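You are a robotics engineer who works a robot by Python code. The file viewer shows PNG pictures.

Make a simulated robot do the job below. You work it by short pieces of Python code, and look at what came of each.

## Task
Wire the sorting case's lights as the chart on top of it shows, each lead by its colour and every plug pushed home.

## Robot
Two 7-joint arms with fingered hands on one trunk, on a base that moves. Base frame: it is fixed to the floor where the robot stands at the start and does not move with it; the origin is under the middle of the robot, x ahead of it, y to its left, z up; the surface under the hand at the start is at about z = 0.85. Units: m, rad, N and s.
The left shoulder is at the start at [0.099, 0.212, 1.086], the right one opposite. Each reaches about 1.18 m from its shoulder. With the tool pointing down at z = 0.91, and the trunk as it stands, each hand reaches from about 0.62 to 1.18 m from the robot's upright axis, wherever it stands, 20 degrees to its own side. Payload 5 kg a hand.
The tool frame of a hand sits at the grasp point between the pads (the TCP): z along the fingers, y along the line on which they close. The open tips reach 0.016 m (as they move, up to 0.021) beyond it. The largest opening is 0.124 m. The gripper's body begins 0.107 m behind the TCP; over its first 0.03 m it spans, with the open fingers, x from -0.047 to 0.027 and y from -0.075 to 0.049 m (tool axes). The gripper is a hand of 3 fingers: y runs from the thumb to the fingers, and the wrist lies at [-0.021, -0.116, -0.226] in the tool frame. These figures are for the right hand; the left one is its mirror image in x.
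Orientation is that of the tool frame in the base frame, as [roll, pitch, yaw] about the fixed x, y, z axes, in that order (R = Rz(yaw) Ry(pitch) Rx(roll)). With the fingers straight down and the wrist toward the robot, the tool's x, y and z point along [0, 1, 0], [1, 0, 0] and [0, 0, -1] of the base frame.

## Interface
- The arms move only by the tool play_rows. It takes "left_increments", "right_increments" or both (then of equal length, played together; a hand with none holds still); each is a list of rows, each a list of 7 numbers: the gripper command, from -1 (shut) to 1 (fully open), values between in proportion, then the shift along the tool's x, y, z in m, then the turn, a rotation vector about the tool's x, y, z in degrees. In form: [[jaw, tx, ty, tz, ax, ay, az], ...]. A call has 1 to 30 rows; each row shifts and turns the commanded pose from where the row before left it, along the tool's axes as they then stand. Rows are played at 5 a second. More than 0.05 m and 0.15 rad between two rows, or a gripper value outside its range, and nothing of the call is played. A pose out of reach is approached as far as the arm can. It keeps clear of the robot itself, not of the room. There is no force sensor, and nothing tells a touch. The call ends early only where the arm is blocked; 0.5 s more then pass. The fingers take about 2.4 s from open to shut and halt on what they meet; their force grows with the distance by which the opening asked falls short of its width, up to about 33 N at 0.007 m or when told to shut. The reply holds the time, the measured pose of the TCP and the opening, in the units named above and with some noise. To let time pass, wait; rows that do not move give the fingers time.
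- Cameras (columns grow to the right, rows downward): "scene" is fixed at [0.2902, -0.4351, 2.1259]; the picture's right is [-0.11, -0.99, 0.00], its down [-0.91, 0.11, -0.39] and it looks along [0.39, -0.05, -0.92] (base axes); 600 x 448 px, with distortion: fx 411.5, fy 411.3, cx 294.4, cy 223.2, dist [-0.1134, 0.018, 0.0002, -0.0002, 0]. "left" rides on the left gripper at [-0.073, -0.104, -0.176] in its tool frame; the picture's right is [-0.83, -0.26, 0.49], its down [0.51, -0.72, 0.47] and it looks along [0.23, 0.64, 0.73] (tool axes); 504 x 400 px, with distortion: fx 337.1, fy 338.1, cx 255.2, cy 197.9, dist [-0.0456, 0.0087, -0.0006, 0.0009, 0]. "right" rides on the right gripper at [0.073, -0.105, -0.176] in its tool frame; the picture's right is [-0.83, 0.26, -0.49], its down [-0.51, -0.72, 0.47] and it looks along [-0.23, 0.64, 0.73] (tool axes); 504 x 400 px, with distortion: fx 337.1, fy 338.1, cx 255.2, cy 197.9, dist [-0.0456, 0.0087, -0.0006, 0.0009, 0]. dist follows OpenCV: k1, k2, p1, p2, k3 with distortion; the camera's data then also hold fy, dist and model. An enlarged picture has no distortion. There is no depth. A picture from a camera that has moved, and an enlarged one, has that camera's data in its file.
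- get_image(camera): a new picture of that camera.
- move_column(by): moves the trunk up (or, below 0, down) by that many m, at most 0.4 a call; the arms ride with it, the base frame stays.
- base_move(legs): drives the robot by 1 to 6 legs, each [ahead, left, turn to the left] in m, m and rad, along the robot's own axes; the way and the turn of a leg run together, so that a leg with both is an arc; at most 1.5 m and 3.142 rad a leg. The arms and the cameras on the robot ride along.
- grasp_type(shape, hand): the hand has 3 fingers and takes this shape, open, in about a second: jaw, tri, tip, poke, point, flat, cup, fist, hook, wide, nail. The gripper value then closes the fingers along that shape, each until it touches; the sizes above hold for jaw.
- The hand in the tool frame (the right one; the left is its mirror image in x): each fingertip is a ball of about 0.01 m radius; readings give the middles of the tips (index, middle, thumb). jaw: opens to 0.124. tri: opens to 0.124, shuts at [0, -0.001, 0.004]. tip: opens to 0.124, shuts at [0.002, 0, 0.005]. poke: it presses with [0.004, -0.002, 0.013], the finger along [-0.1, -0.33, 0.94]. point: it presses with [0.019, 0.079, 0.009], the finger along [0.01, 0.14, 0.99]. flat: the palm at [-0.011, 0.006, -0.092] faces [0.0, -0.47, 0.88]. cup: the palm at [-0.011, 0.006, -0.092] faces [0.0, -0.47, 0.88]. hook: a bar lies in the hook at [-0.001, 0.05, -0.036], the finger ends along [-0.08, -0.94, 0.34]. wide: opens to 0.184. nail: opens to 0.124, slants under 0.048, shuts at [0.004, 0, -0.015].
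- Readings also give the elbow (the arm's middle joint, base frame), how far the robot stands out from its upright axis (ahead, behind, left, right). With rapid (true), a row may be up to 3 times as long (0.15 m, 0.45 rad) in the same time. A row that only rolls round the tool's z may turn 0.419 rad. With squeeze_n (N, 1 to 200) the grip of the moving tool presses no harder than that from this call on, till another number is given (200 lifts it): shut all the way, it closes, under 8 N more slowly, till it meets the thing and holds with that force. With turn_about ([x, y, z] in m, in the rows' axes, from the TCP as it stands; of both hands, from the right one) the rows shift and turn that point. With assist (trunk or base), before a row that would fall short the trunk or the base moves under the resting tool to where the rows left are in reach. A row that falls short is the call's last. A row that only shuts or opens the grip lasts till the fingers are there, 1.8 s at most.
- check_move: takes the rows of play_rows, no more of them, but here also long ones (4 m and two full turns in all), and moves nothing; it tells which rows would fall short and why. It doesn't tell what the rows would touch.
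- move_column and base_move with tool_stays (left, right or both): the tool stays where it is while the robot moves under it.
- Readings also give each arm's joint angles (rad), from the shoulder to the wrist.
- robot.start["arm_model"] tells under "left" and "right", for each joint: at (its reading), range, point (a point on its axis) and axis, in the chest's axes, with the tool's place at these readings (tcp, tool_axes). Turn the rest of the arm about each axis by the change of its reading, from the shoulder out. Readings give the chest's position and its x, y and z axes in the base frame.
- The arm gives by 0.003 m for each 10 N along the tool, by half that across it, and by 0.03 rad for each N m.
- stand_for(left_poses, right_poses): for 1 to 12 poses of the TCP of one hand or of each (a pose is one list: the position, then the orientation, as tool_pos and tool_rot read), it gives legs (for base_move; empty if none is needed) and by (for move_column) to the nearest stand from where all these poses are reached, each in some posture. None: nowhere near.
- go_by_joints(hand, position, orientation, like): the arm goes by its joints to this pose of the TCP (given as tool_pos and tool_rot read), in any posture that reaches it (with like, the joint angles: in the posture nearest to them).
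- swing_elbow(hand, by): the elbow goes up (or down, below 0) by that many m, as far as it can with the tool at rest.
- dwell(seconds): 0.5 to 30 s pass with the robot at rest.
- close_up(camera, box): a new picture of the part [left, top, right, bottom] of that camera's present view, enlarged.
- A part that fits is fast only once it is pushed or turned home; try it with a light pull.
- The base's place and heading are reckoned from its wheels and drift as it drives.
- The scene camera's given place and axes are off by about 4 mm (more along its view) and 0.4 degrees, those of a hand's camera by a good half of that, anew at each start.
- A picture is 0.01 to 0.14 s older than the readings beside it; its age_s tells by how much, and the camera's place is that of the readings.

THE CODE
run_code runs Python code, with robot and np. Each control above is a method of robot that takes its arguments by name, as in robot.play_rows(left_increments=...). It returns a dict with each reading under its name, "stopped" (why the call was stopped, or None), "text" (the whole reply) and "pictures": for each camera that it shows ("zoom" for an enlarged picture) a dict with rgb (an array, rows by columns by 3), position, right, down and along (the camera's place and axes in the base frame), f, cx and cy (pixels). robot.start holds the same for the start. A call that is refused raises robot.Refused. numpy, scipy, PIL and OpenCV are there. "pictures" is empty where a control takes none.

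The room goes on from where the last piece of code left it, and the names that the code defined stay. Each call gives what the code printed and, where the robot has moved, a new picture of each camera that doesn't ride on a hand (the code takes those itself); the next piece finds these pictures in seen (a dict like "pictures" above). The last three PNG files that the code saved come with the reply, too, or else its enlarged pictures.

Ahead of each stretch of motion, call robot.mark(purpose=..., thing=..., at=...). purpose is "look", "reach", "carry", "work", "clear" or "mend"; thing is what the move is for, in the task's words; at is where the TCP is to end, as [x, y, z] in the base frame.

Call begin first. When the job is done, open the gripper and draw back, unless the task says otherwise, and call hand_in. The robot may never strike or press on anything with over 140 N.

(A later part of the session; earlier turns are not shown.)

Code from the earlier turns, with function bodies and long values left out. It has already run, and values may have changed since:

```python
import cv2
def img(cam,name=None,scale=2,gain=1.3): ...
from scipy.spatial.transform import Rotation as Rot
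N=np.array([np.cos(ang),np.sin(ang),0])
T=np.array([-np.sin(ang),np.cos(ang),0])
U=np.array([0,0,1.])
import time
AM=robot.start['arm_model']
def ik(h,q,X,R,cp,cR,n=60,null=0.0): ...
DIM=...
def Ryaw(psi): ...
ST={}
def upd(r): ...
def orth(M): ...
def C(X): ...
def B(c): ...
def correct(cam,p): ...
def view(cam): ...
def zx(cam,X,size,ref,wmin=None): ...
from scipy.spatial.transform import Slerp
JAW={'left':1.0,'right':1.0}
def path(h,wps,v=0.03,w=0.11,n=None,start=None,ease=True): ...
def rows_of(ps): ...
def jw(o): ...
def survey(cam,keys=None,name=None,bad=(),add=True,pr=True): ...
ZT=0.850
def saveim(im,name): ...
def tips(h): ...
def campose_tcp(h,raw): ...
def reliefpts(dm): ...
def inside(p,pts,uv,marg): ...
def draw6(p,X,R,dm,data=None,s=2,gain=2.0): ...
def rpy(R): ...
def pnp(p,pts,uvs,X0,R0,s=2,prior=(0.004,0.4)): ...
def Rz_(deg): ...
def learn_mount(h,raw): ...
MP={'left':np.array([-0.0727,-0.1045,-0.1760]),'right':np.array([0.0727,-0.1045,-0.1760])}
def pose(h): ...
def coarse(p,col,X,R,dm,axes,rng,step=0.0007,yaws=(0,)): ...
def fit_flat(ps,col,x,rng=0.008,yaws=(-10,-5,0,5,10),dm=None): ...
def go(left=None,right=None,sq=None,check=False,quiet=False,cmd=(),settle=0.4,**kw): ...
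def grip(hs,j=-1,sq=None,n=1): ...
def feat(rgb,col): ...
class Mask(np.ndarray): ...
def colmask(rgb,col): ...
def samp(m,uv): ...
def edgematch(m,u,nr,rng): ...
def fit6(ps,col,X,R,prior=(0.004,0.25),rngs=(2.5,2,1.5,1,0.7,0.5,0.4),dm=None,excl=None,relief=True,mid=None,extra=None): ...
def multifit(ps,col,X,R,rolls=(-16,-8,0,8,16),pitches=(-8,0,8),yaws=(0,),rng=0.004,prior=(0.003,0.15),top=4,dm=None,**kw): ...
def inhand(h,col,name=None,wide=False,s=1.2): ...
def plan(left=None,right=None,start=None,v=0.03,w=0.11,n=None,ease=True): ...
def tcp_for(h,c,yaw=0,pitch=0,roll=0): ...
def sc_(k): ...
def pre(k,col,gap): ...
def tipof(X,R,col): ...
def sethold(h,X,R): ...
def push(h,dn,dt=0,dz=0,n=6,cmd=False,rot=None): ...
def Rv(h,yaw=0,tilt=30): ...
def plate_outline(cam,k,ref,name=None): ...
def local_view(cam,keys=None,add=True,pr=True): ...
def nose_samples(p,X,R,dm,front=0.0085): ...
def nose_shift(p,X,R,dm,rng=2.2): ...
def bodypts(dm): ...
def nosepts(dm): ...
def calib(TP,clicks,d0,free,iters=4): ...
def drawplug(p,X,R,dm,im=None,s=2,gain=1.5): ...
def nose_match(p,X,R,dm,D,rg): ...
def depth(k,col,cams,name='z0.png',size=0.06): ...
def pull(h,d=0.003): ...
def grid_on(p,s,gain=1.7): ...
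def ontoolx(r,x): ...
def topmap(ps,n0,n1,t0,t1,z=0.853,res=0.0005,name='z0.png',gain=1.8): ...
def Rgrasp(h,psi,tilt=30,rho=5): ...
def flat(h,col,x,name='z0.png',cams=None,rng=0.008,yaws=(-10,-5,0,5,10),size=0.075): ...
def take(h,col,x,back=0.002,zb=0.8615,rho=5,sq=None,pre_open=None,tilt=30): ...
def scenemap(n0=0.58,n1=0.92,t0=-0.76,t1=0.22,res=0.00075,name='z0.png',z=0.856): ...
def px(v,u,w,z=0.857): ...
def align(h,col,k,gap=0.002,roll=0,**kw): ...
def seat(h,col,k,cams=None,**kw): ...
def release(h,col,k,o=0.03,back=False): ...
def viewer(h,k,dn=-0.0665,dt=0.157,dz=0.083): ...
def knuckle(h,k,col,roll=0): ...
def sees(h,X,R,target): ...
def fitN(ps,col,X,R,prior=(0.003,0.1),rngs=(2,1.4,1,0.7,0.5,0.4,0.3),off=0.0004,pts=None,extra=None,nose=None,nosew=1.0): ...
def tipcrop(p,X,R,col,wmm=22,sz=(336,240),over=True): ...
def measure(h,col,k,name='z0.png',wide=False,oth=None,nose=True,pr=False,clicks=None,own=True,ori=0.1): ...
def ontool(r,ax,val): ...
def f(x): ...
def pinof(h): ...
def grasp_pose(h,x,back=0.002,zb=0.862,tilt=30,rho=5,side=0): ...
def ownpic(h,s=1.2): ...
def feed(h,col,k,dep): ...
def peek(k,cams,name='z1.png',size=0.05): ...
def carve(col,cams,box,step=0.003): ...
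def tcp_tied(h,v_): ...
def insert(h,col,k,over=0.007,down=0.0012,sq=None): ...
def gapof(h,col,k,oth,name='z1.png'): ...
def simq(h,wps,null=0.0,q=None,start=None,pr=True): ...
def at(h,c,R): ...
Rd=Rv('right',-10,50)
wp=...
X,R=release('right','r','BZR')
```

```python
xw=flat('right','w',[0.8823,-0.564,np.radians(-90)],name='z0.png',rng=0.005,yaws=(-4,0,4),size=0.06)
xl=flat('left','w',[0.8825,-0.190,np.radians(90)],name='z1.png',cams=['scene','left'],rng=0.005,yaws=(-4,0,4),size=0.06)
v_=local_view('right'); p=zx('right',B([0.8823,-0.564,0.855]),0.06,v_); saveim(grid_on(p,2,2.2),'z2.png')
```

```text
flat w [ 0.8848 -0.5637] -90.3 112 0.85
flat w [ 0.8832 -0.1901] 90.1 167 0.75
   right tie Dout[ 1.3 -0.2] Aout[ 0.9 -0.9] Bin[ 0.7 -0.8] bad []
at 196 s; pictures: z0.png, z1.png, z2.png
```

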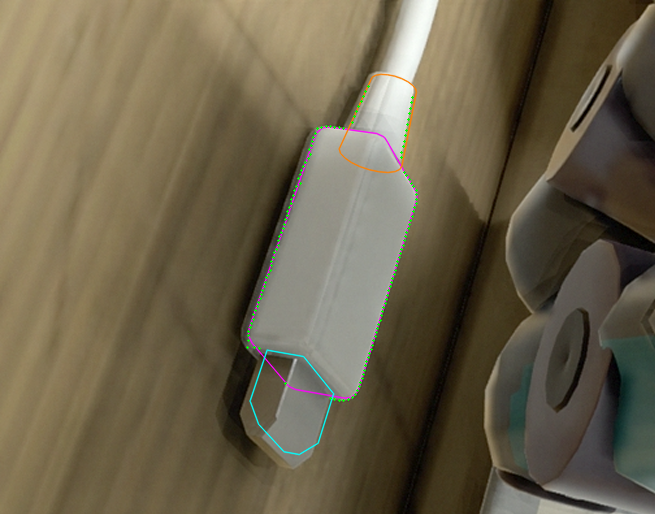

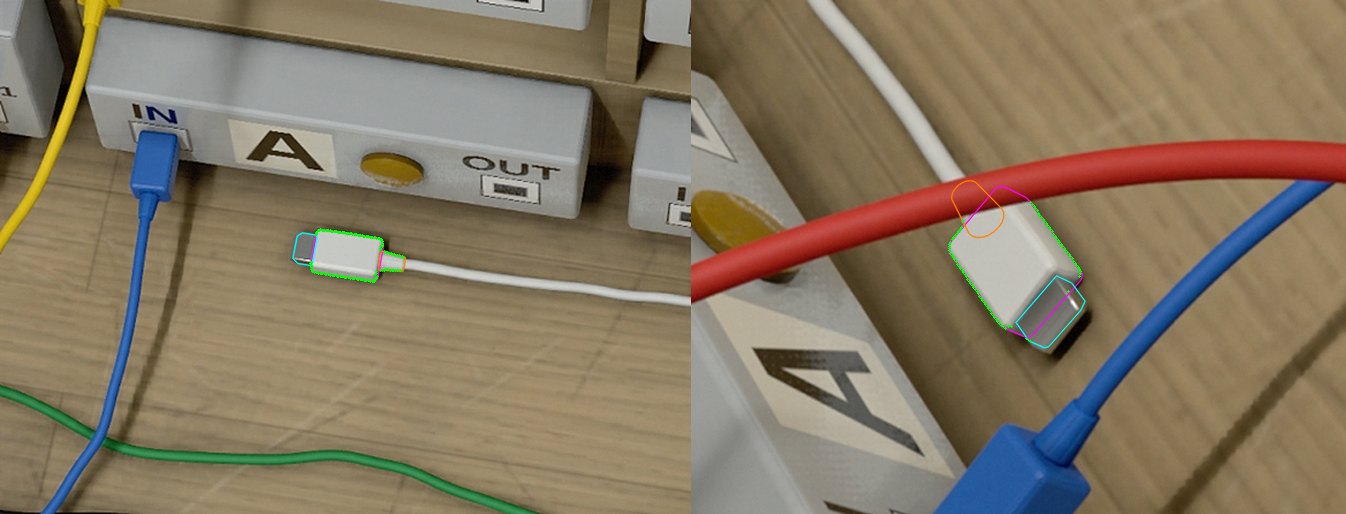

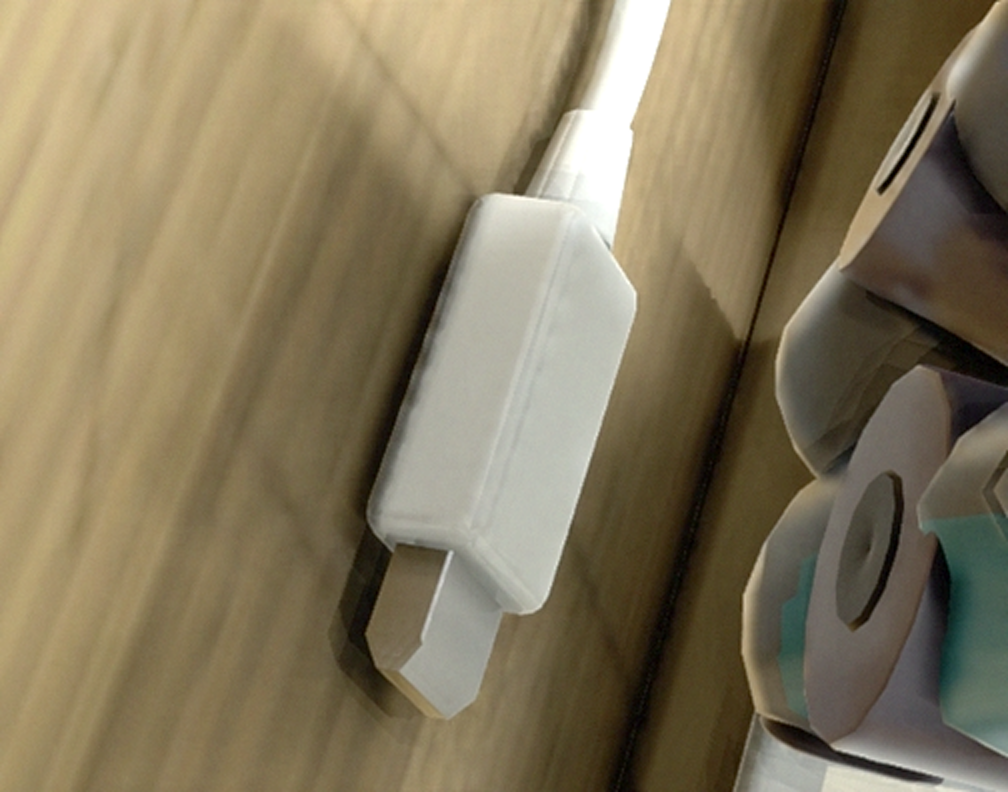

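```python
CALW=[(p,'w',B([xw[0],xw[1],ZT+0.005]),Ryaw(xw[2]))]
for cam in ('left','scene'): CALW.append((zx(cam,B([0.8832,-0.1901,0.855]),0.06,local_view(cam,pr=False)),'w',B([xl[0],xl[1],ZT+0.005]),Ryaw(xl[2])))
X,R=pose('right'); ti=B(tips('right')[0]); off=X-ti
def idx(c): return B(c)+off
robot.mark(purpose='work',thing='white lead, right plug (draw it out from under module C)',at=idx([0.824,-0.558,0.867]).tolist())
go(right=[(idx([0.887,-0.561,0.876]),R,None,0.01),(idx([0.8935,-0.5605,0.8675]),R,None,0.005)],settle=0.2)
print(tips('right').round(4))
v_=view('right'); a_=zx('right',B([0.8823,-0.564,0.858]),0.07,v_)
saveim(grid_on(a_,1.6,2.2),'z0.png')
```

```text
r 5 rows; err mm [ 0.4 -2.4  0.5] deg [ 0.07  0.04 -0.09] open 0.0003 q [ 1.29  0.73 -1.24  0.97  2.29 -0.67 -2.4 ] elb [ 0.29 -0.59  1.16]
[[ 0.894  -0.5618  0.8677]
 [ 0.8554 -0.5653  0.9208]
 [ 0.8944 -0.5775  0.8726]]
at 209 s; pictures: scene, z0.png
```

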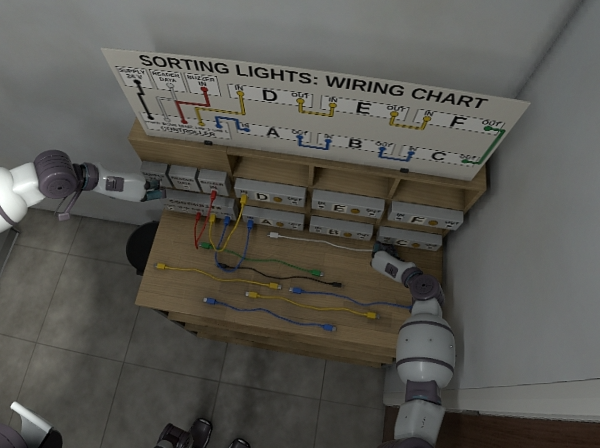

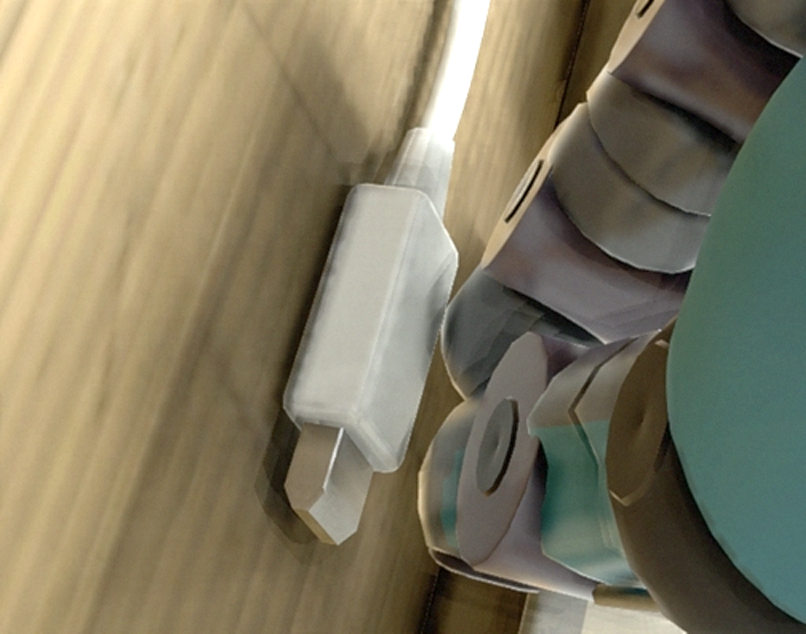

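```python
X,R=pose('right'); ti=B(tips('right')[0]); off=X-ti
go(right=[(idx([0.8915,-0.5612,0.8655]),R,None,0.003),(idx([0.870,-0.560,0.8655]),R,None,0.010),(idx([0.826,-0.556,0.8660]),R,None,0.015)],settle=0.2)
print(tips('right').round(4))
v_=view('right'); a_=zx('right',B([0.82,-0.560,0.858]),0.09,v_)
saveim(grid_on(a_,1.6,2.2),'z0.png'); scenemap(name='z1.png')
```

```text
r 8 rows; err mm [1.  2.1 0.6] deg [ 0.08 -0.22  0.04] open 0.0003 q [ 1.23  0.89 -1.25  1.24  2.27 -0.57 -2.33] elb [ 0.22 -0.63  1.16]
[[ 0.8279 -0.5517  0.8667]
 [ 0.7882 -0.5575  0.9195]
 [ 0.8265 -0.5698  0.872 ]]
at 216 s; pictures: scene, z0.png, z1.png
```

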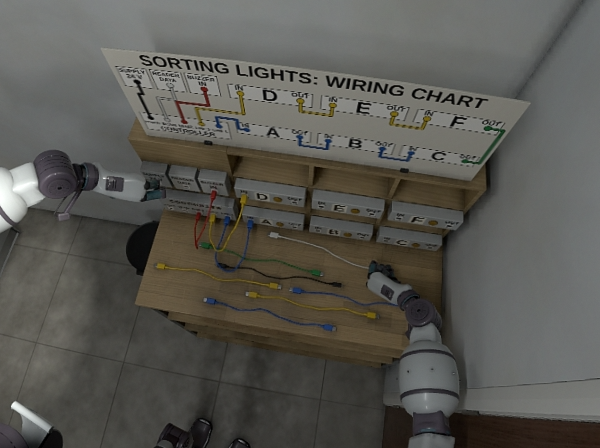

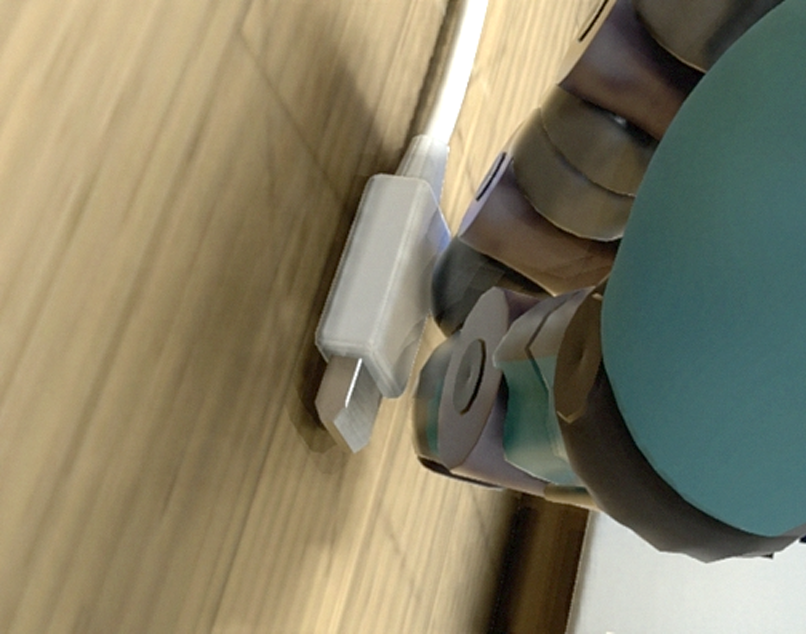

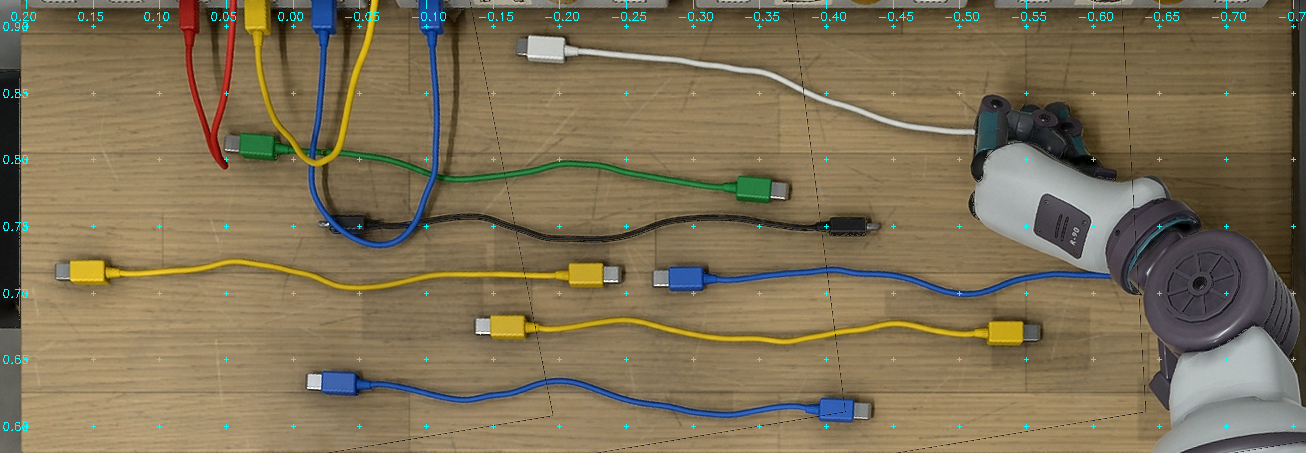

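```python
xw=flat('right','w',[0.820,-0.556,np.radians(-90)],name='z0.png',rng=0.006,yaws=(-8,-4,0,4,8),size=0.06)
X,R=pose('right')
print(ST['left_fingertips'])
Rg=Rgrasp('right',xw[2],40,2); Xh=B([xw[0]-0.004,xw[1]+0.003,0.892])-Rg@np.array([0.004,-0.001,-0.0152])
wp=[(X+0.03*U-0.01*N+0.01*T,Rv('right',-18,48)),(Xh,Rg)]
simq('right',wp); go(right=wp,check=True)
```

```text
flat w [ 0.819  -0.5566] -94.9 76 0.64
[[-0.0034, 0.0353, -0.0129], [0.0122, -0.0061, -0.0569], [-0.0034, -0.0347, -0.0146]]
r [ 0.814 -0.549  0.904] err 0.0000 margin 0.76 q [ 1.38  0.96 -1.46  1.4   2.1  -0.37 -1.95] elb [ 0.21 -0.65  1.21] wrist [ 0.63 -0.61  1.07] cam [ 0.61 -0.59  0.97]
r [ 0.815 -0.566  0.883] err 0.6779 margin 0.00 q [ 1.61  0.72 -1.81  1.59  2.86  1.2  -2.27] elb [ 0.33 -0.6   1.25] wrist [ 0.68 -0.38  1.08] cam [ 0.72 -0.39  0.97]
17 rows: every row is in reach
right fingertips at the last pose, as now bent (base frame): [[0.641, -0.766, 0.876], [0.639, -0.736, 0.934], [0.624, -0.763, 0.88]]
at 221 s; pictures: scene, z0.png
```

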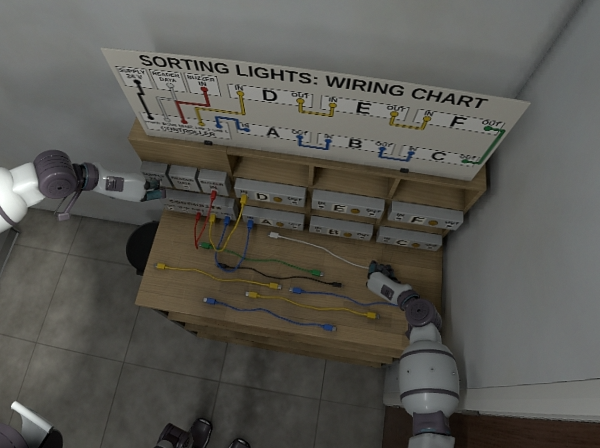

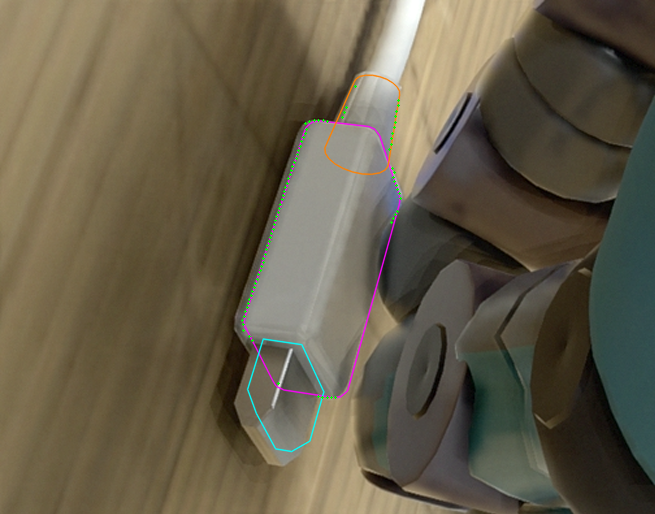

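```python
simq('right',wp,null=0.05); simq('right',wp,null=0.01)
for tl in (30,35):
    Rg2=Rgrasp('right',xw[2],tl,2); simq('right',[wp[0],(Xh,Rg2)],null=0.03)
```

```text
r [ 0.814 -0.549  0.904] err 0.0000 margin 1.11 q [ 0.99  0.84 -0.81  1.4   1.63 -0.65 -1.78] elb [ 0.19 -0.61  1.11] wrist [ 0.63 -0.61  1.07] cam [ 0.61 -0.59  0.97]
r [ 0.815 -0.566  0.883] err 0.0000 margin 0.78 q [ 0.9   0.47 -0.61  1.45 -0.07 -1.23  0.12] elb [ 0.27 -0.49  1.01] wrist [ 0.7  -0.43  1.07] cam [ 0.72 -0.39  0.97]
r [ 0.814 -0.549  0.904] err 0.0000 margin 0.93 q [ 1.25  0.94 -1.26  1.4   1.93 -0.45 -1.86] elb [ 0.2  -0.65  1.18] wrist [ 0.63 -0.61  1.07] cam [ 0.61 -0.59  0.97]
r [ 0.815 -0.566  0.883] err 0.0000 margin 0.80 q [ 1.24  0.69 -1.23  1.45  0.19 -1.2   0.52] elb [ 0.29 -0.58  1.13] wrist [ 0.7  -0.43  1.07] cam [ 0.72 -0.39  0.97]
r [ 0.814 -0.549  0.904] err 0.0000 margin 1.11 q [ 1.09  0.89 -0.99  1.4   1.74 -0.56 -1.8 ] elb [ 0.19 -0.63  1.14] wrist [ 0.63 -0.61  1.07] cam [ 0.61 -0.59  0.97]
r [ 0.815 -0.566  0.883] err 0.0000 margin 0.83 q [ 1.02  0.61 -0.8   1.45  0.22 -1.17  0.28] elb [ 0.27 -0.55  1.06] wrist [ 0.7  -0.46  1.08] cam [ 0.72 -0.41  1.  ]
r [ 0.814 -0.549  0.904] err 0.0000 margin 1.11 q [ 1.09  0.89 -0.99  1.4   1.74 -0.56 -1.8 ] elb [ 0.19 -0.63  1.14] wrist [ 0.63 -0.61  1.07] cam [ 0.61 -0.59  0.97]
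r [ 0.815 -0.566  0.883] err 0.0000 margin 0.80 q [ 1.    0.58 -0.79  1.45  0.11 -1.2   0.26] elb [ 0.27 -0.53  1.05] wrist [ 0.7  -0.44  1.08] cam [ 0.72 -0.4   0.98]
at 225 s; pictures: none, as the robot has not moved
```

```python
pn=np.array([0.004,-0.001,-0.0152])
def atn(c,R): return B(c)-R@pn,R
wp=[(X+0.035*U-0.012*N+0.005*T,Rv('right',-12,42)),atn([0.800,-0.550,0.912],Rv('right',-45,30)),(Xh,Rg)]
simq('right',wp); simq('right',wp,null=0.01); go(right=wp,check=True)
```

```text
r [ 0.812 -0.554  0.909] err 0.0000 margin 0.70 q [ 1.39  0.92 -1.4   1.3   2.16 -0.61 -2.02] elb [ 0.23 -0.65  1.21] wrist [ 0.66 -0.64  1.09] cam [ 0.62 -0.62  0.99]
r [ 0.809 -0.557  0.901] err 0.0000 margin 0.57 q [ 1.78  0.88 -2.    1.44  1.4  -0.3  -0.53] elb [ 0.27 -0.65  1.31] wrist [ 0.66 -0.57  1.11] cam [ 0.63 -0.52  1.02]
r [ 0.815 -0.566  0.883] err 0.0001 margin 0.81 q [ 1.57  0.71 -1.75  1.45  0.37 -1.13  0.81] elb [ 0.33 -0.6   1.23] wrist [ 0.7  -0.43  1.07] cam [ 0.72 -0.39  0.97]
r [ 0.812 -0.554  0.909] err 0.0000 margin 0.85 q [ 1.27  0.91 -1.21  1.3   2.01 -0.68 -1.96] elb [ 0.22 -0.64  1.18] wrist [ 0.66 -0.64  1.09] cam [ 0.62 -0.62  0.99]
r [ 0.809 -0.557  0.901] err 0.0000 margin 1.08 q [ 1.41  0.91 -1.42  1.44  1.27 -0.54 -0.67] elb [ 0.24 -0.64  1.21] wrist [ 0.66 -0.57  1.11] cam [ 0.63 -0.52  1.02]
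r [ 0.815 -0.566  0.883] err 0.0000 margin 0.80 q [ 1.24  0.69 -1.24  1.45  0.2  -1.2   0.53] elb [ 0.29 -0.58  1.13] wrist [ 0.7  -0.43  1.07] cam [ 0.72 -0.39  0.97]
19 rows: every row is in reach
right fingertips at the last pose, as now bent (base frame): [[0.641, -0.766, 0.876], [0.639, -0.736, 0.934], [0.624, -0.763, 0.88]]
at 228 s; pictures: scene
```

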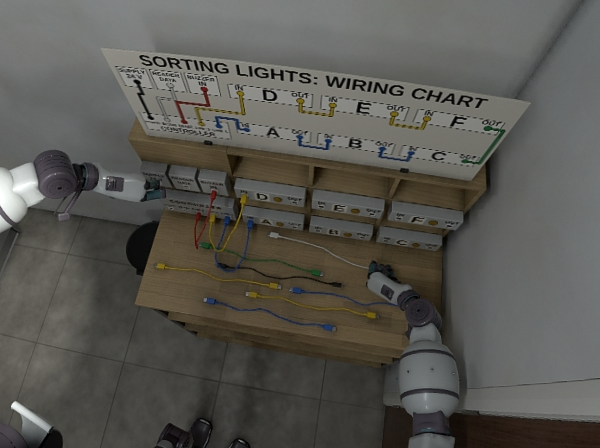

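```python
robot.mark(purpose='reach',thing='white lead, right plug',at=Xh.tolist())
go(right=[(X+0.012*U+0.001*N,R,None,0.008),wp[0]],settle=0.0,quiet=True)
r=upd(robot.grasp_type(shape='nail',hand='right')); JAW['right']=1.0; print(r['stopped'],ST['right_fingertips'],ST['right_opening'])
go(right=[wp[1]+(jw(0.05),),wp[2]+(jw(0.028),)],cmd=('right',))
time.sleep(0.5); upd(robot.get_image(camera='right'))
print(tips('right').round(4),ST['right_fingertips'],ST['right_opening'])
xw=flat('right','w',xw,name='z0.png',cams=['right','scene'],rng=0.006,yaws=(-8,-4,0,4,8),size=0.06)
img('right','z1.png',2,1.6); saveim(ownpic('right',2),'z2.png')
```

```text
None [[0.0002, 0.0682, 0.004], [-0.0124, -0.0042, -0.0567], [-0.0007, -0.0699, 0.0031]] 0.1172
r 19 rows; err mm [-0.4 -1.   0.8] deg [-0.2   0.54 -0.04] open 0.0298 q [ 1.5   0.72 -1.64  1.45  0.34 -1.16  0.74] elb [ 0.32 -0.6   1.21]
[[ 0.8403 -0.5568  0.8933]
 [ 0.8128 -0.5406  0.9353]
 [ 0.7905 -0.5527  0.8939]] [[0.004, 0.0247, -0.0151], [-0.013, -0.003, -0.0566], [0.0027, -0.0252, -0.0164]] 0.0298
flat w [ 0.8173 -0.5572] -97.5 154 0.73
at 235 s; pictures: scene, z0.png, z1.png, z2.png
```

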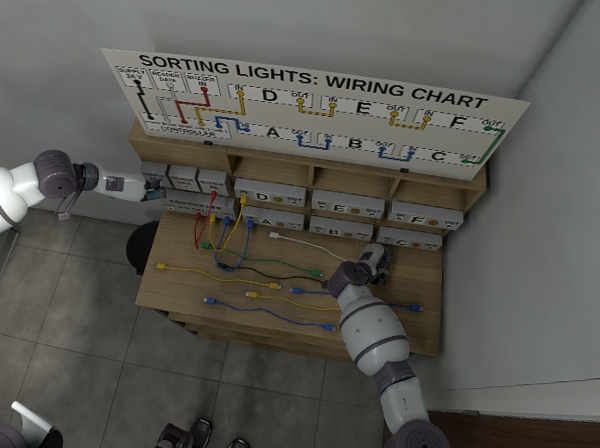

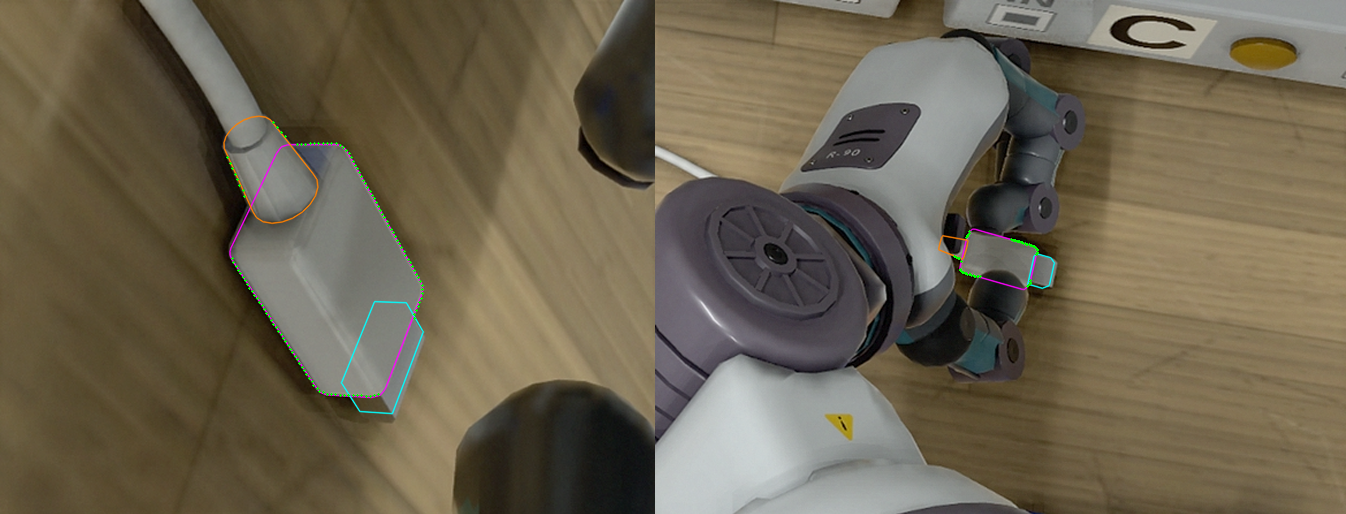

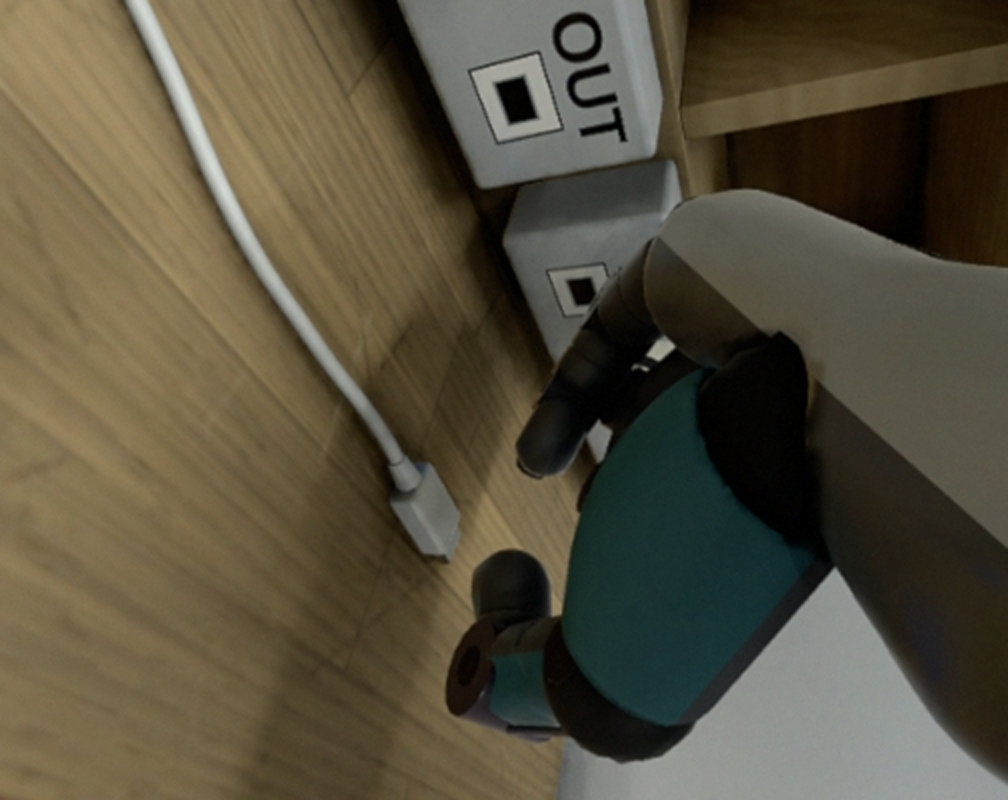

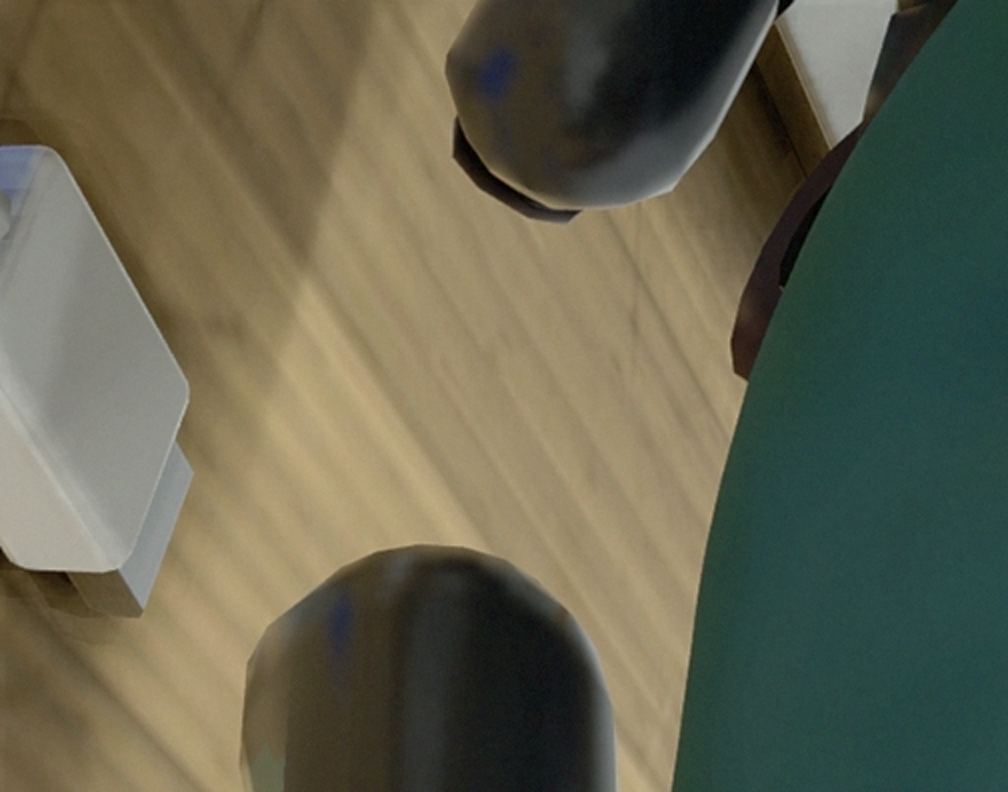

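```python
pw=zx('right',B([xw[0],xw[1],0.855]),0.06,local_view('right',pr=False)); CALW.append((pw,'w',B([xw[0],xw[1],ZT+0.005]),Ryaw(xw[2])))
a_=np.asarray(CALW[0][0]['rgb']); print(a_[190,190:222:2].tolist()); print(a_[190,286:310:2].tolist())
a_=np.asarray(pw['rgb']); print(a_[250,190:222:2].tolist()); print(a_[160,270:310:3].tolist())
```

```text
[[31, 27, 15], [28, 24, 13], [22, 18, 9], [16, 12, 5], [11, 8, 4], [6, 3, 2], [6, 4, 2], [11, 9, 5], [33, 33, 27], [30, 30, 25], [46, 44, 42], [60, 59, 54], [63, 63, 57], [68, 69, 62], [72, 71, 65], [73, 72, 66]]
[[80, 82, 76], [79, 80, 75], [80, 81, 75], [81, 83, 76], [81, 83, 76], [81, 82, 76], [82, 83, 76], [79, 81, 74], [82, 83, 77], [83, 83, 78], [91, 89, 82], [50, 45, 30]]
[[40, 34, 17], [38, 32, 15], [37, 30, 14], [34, 28, 13], [30, 23, 11], [28, 20, 8], [25, 17, 7], [24, 17, 7], [24, 17, 6], [23, 17, 6], [23, 17, 6], [21, 14, 5], [18, 12, 3], [16, 11, 3], [13, 8, 3], [45, 43, 38]]
[[67, 68, 63], [65, 65, 61], [64, 64, 58], [62, 64, 58], [62, 63, 58], [64, 63, 59], [64, 64, 59], [64, 63, 59], [61, 61, 56], [80, 81, 73], [37, 29, 16], [41, 33, 17], [46, 37, 21], [54, 44, 28]]
at 235 s; pictures: 2358_zoom.png, 2359_zoom.png, 2360_zoom.png
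```

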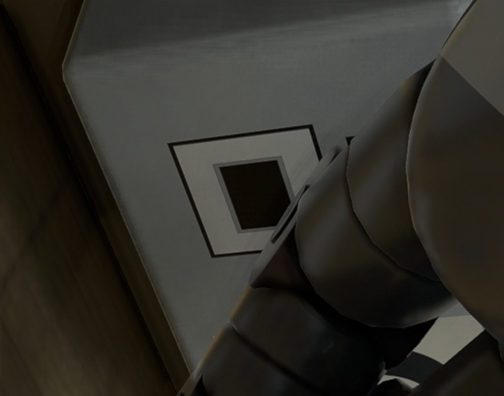

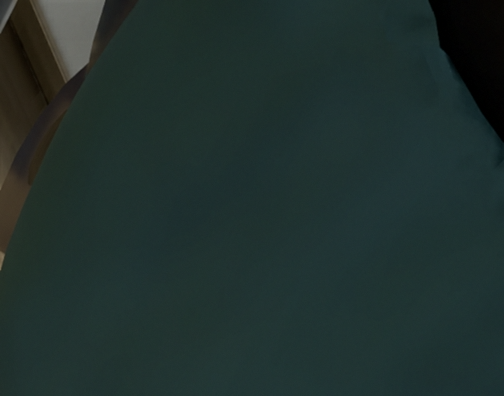

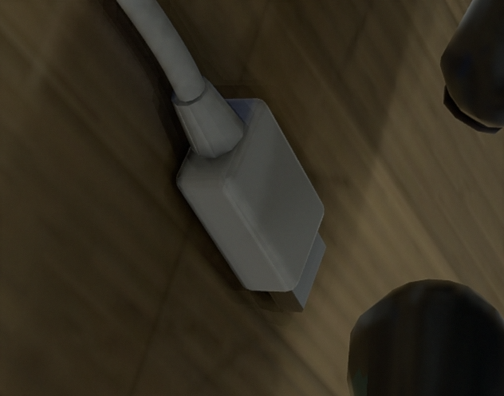

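```python
feat0=feat; WM={'lum':22}
def feat(rgb,col):
    if col!='w': return feat0(rgb,col)
    f=cv2.GaussianBlur(np.asarray(rgb).astype(np.float32),(0,0),0.8); R_,G_,B_=f[...,0],f[...,1],f[...,2]; s=R_+G_+B_
    return np.minimum((B_-0.72*R_)/(s/3+10)*1.0,(s/3-WM['lum'])/100),0.0
d0=dict(DIM['white']); d0.update(H=0.0098,nl=0.010)
dw,Pw=calib(CALW,[],d0,['L','W','H','r','r0','r1','rl'],iters=6); print({k:round(v*1e3,2) for k,v in dw.items()})
for X_,R_ in Pw: print(C(X_),rpy(R_))
ims=[draw6(t[0],X_,R_,dw,None,s=2,gain=2.2) for t,(X_,R_) in zip(CALW,Pw)]
saveim(np.hstack([ims[0][:792,250:750],ims[3][:792,250:750]]),'z0.png'); saveim(np.hstack([ims[1][:792,250:750],ims[2][:792,300:800]]),'z1.png')
```

```text
{'L': np.float64(27.69), 'W': np.float64(16.75), 'H': np.float64(9.94), 'nl': 10.0, 'nw': 12.0, 'nh': 4.5, 'rl': np.float64(10.0), 'r0': np.float64(3.96), 'r1': np.float64(2.99), 'r': np.float64(1.8)}
[ 0.8842 -0.5638  0.8544] [  0.9  -0.1 -90. ]
[ 0.8832 -0.1901  0.855 ] [ 0.2 -0.6 89.4]
[ 0.883  -0.1899  0.8548] [-0.4  0.1 90.1]
[ 0.8173 -0.5569  0.8552] [  0.1  -0.3 -98. ]
at 235 s; pictures: z0.png, z1.png
```

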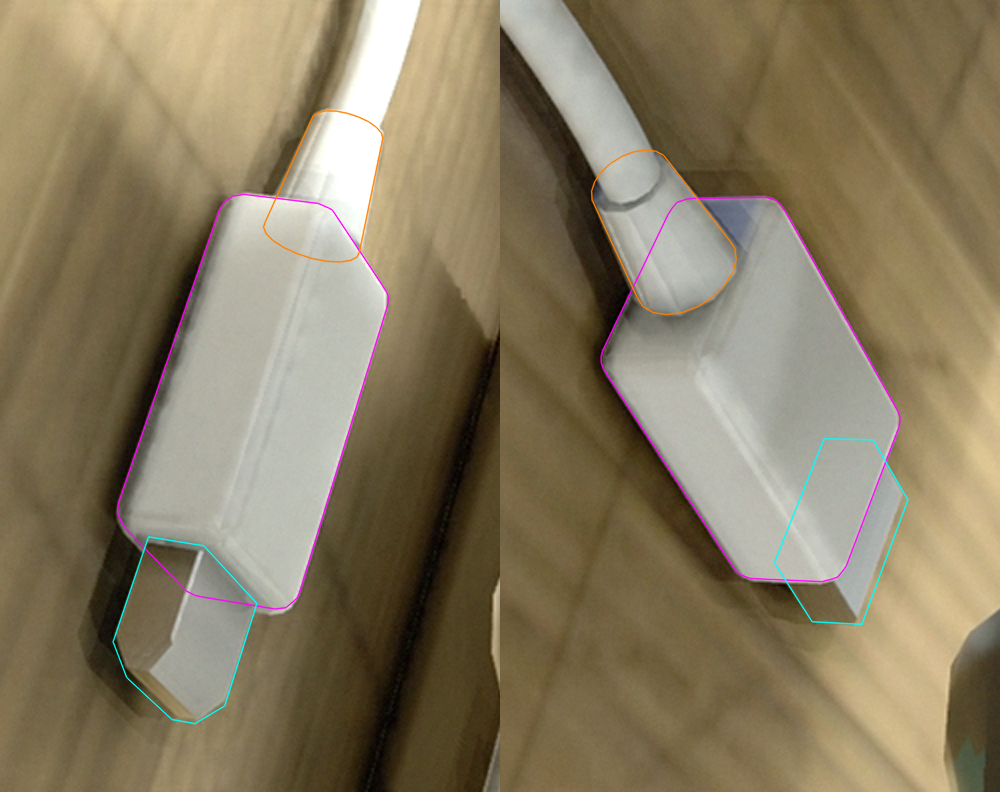

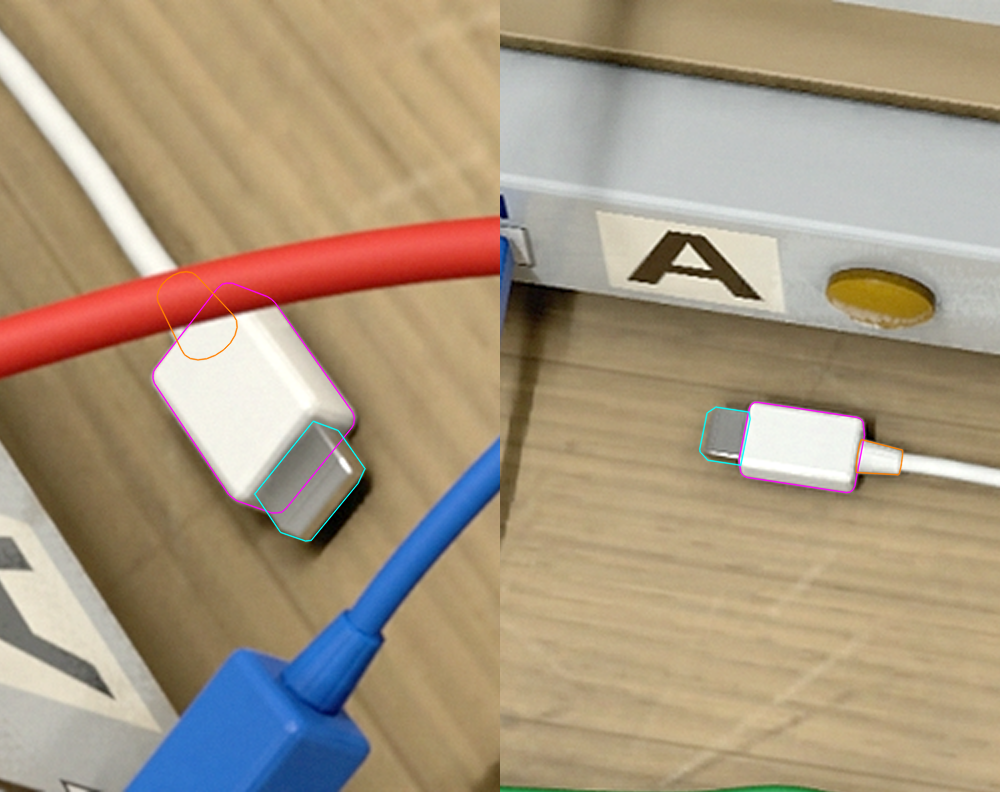

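```python
DIM['white'].update({k:float(v) for k,v in dw.items()}); DIM['white'].update(W=0.0169,cl=0.002,cw=0.0013,ch=0.0013)
xw=np.array([0.8173,-0.5570,np.radians(-97.7)])
Xg,Rg=grasp_pose('right',xw,back=0.004,zb=0.8595,rho=2,tilt=38)
robot.mark(purpose='reach',thing='white lead, right plug',at=Xg.tolist())
go(right=[(Xg+0.013*U,Rg,jw(0.027),0.014),(Xg,Rg,None,0.006)])
upd(robot.get_image(camera='right')); print(tips('right')[[0,2]].round(4).tolist(),ST['right_fingertips'])
a_=ownpic('right',1.3)
grip(['right'],sq=6); time.sleep(0.5); upd(robot.get_image(camera='right')); print(tips('right')[[0,2]].round(4).tolist(),ST['right_opening'])
b_=ownpic('right',1.3); saveim(np.hstack([a_[:514],b_[:514]]),'z0.png')
saveim(grid_on(zx('scene',B([0.8173,-0.557,0.86]),0.08,view('scene')),2,1.6),'z1.png')
```

```text
r 5 rows; err mm [-0.3  0.8  1.5] deg [-0.07 -0.03 -0.15] open 0.0278 q [ 1.47  0.68 -1.64  1.39  0.34 -1.14  0.8 ] elb [ 0.33 -0.58  1.2 ]
[[0.8425, -0.5558, 0.8609], [0.7939, -0.5492, 0.8624]] [[0.0045, 0.0242, -0.0143], [-0.0117, -0.0039, -0.0565], [0.0024, -0.0248, -0.0168]]
r open 0.0215 tips [0.0049, 0.0197, -0.0137] [0.0032, -0.0201, -0.0159] dev [0.4 0.5 1.5]
[[0.8387, -0.5556, 0.8601], [0.7992, -0.5501, 0.8614]] 0.0215
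at 237 s; pictures: scene, z0.png, z1.png
```

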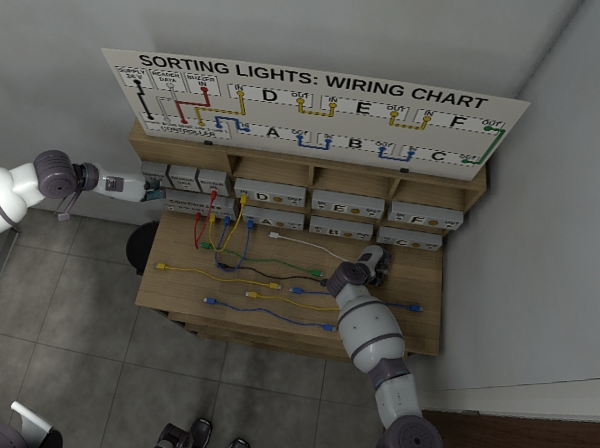

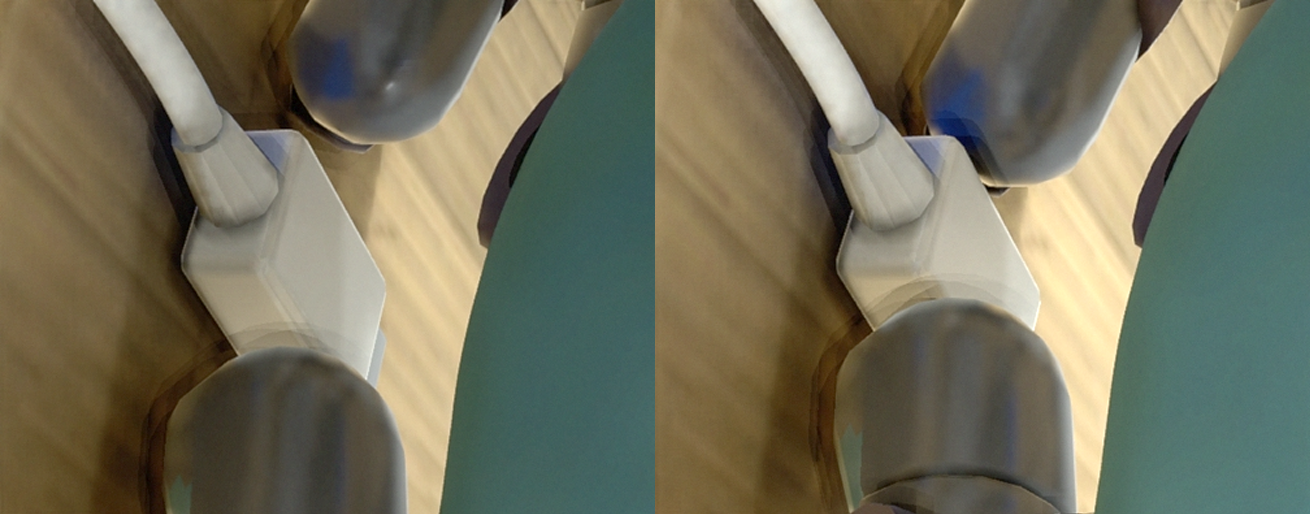

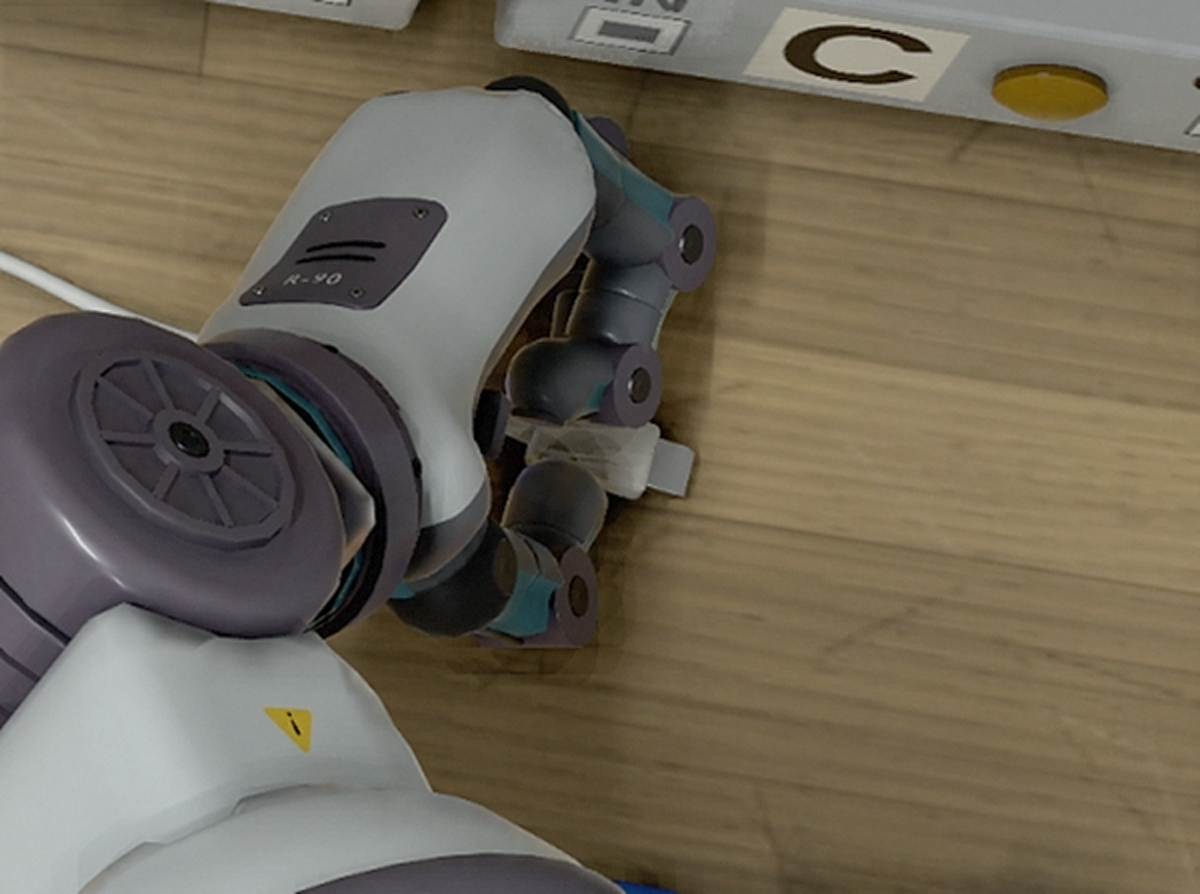

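```python
Xt,Rt=pose('right'); Xp=B([xw[0]-0.0003,xw[1],ZT+0.005]); sethold('right',Xp,Ryaw(xw[2]))
robot.mark(purpose='carry',thing='white lead',at=(Xt+0.015*U).tolist())
go(right=[(Xt+0.015*U,Rt)],v=0.007,sq=10,ease=False)
upd(robot.get_image(camera='right')); print(ST['t'],ST['right_opening'],ST['right_fingertips'])
a_=ownpic('right',1.3); time.sleep(2.0); b_=ownpic('right',1.3); upd(robot.get_image(camera='right')); print(ST['t'],ST['right_opening'],ST['right_fingertips'])
saveim(np.hstack([a_[:514],b_[:514]]),'z0.png')
```

```text
r 3 rows; err mm [-1.3 -0.5 -2. ] deg [-0.02  0.24  0.24] open 0.0112 q [ 1.48  0.7  -1.63  1.41  0.35 -1.15  0.79] elb [ 0.33 -0.59  1.2 ]
238.5 0.0112 [[0.0043, 0.0155, -0.014], [-0.0119, -0.003, -0.0664], [0.0034, -0.0182, -0.0172]]
238.5 0.0112 [[0.0043, 0.0155, -0.014], [-0.0119, -0.003, -0.0664], [0.0034, -0.0182, -0.0172]]
at 239 s; pictures: scene, z0.png
```

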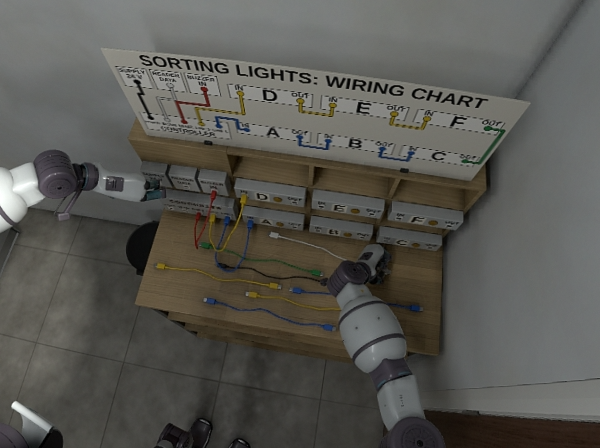

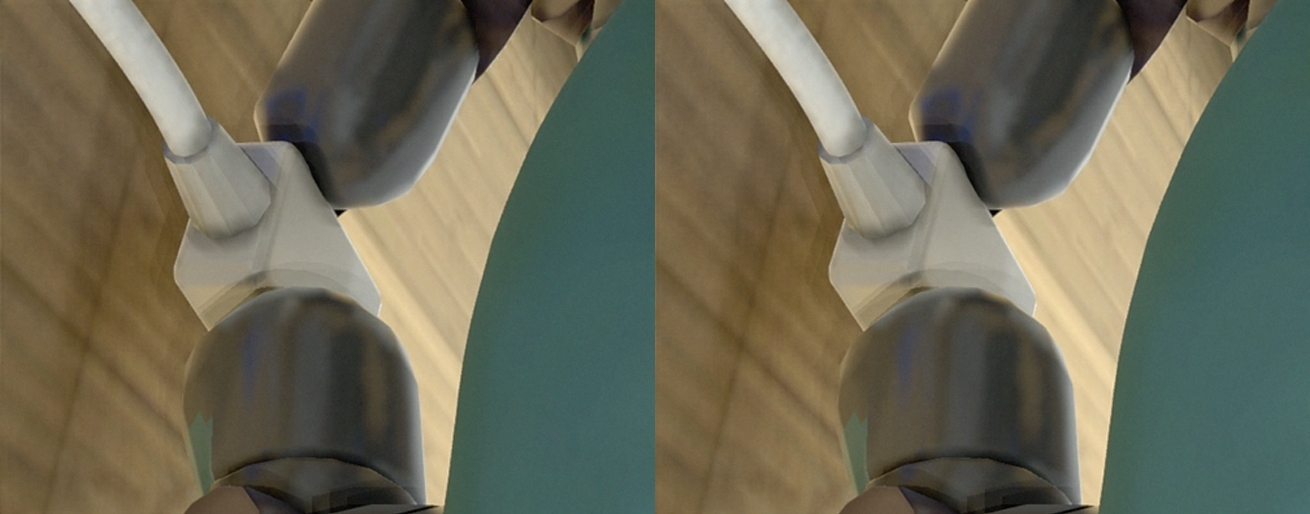

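```python
WM['lum']=42
X,R,p,im=inhand('right','w',name='z0.png',s=2)
print(robot.get_image(camera='right').keys())
```

```text
r plug [ 0.8157 -0.5576  0.8675] [ -2.2  -0.4 -98.4] tips in plug [[-4.3, 16.9, 6.7], [-5.1, -17.0, 7.4]] {'n': 66, 'med': 0.023, 'sd': array([0.19, 0.15, 0.1 , 0.29, 0.13, 0.18])}
dict_keys(['stopped', 'text', 'taken', 'pictures'])
at 239 s; pictures: z0.png
```

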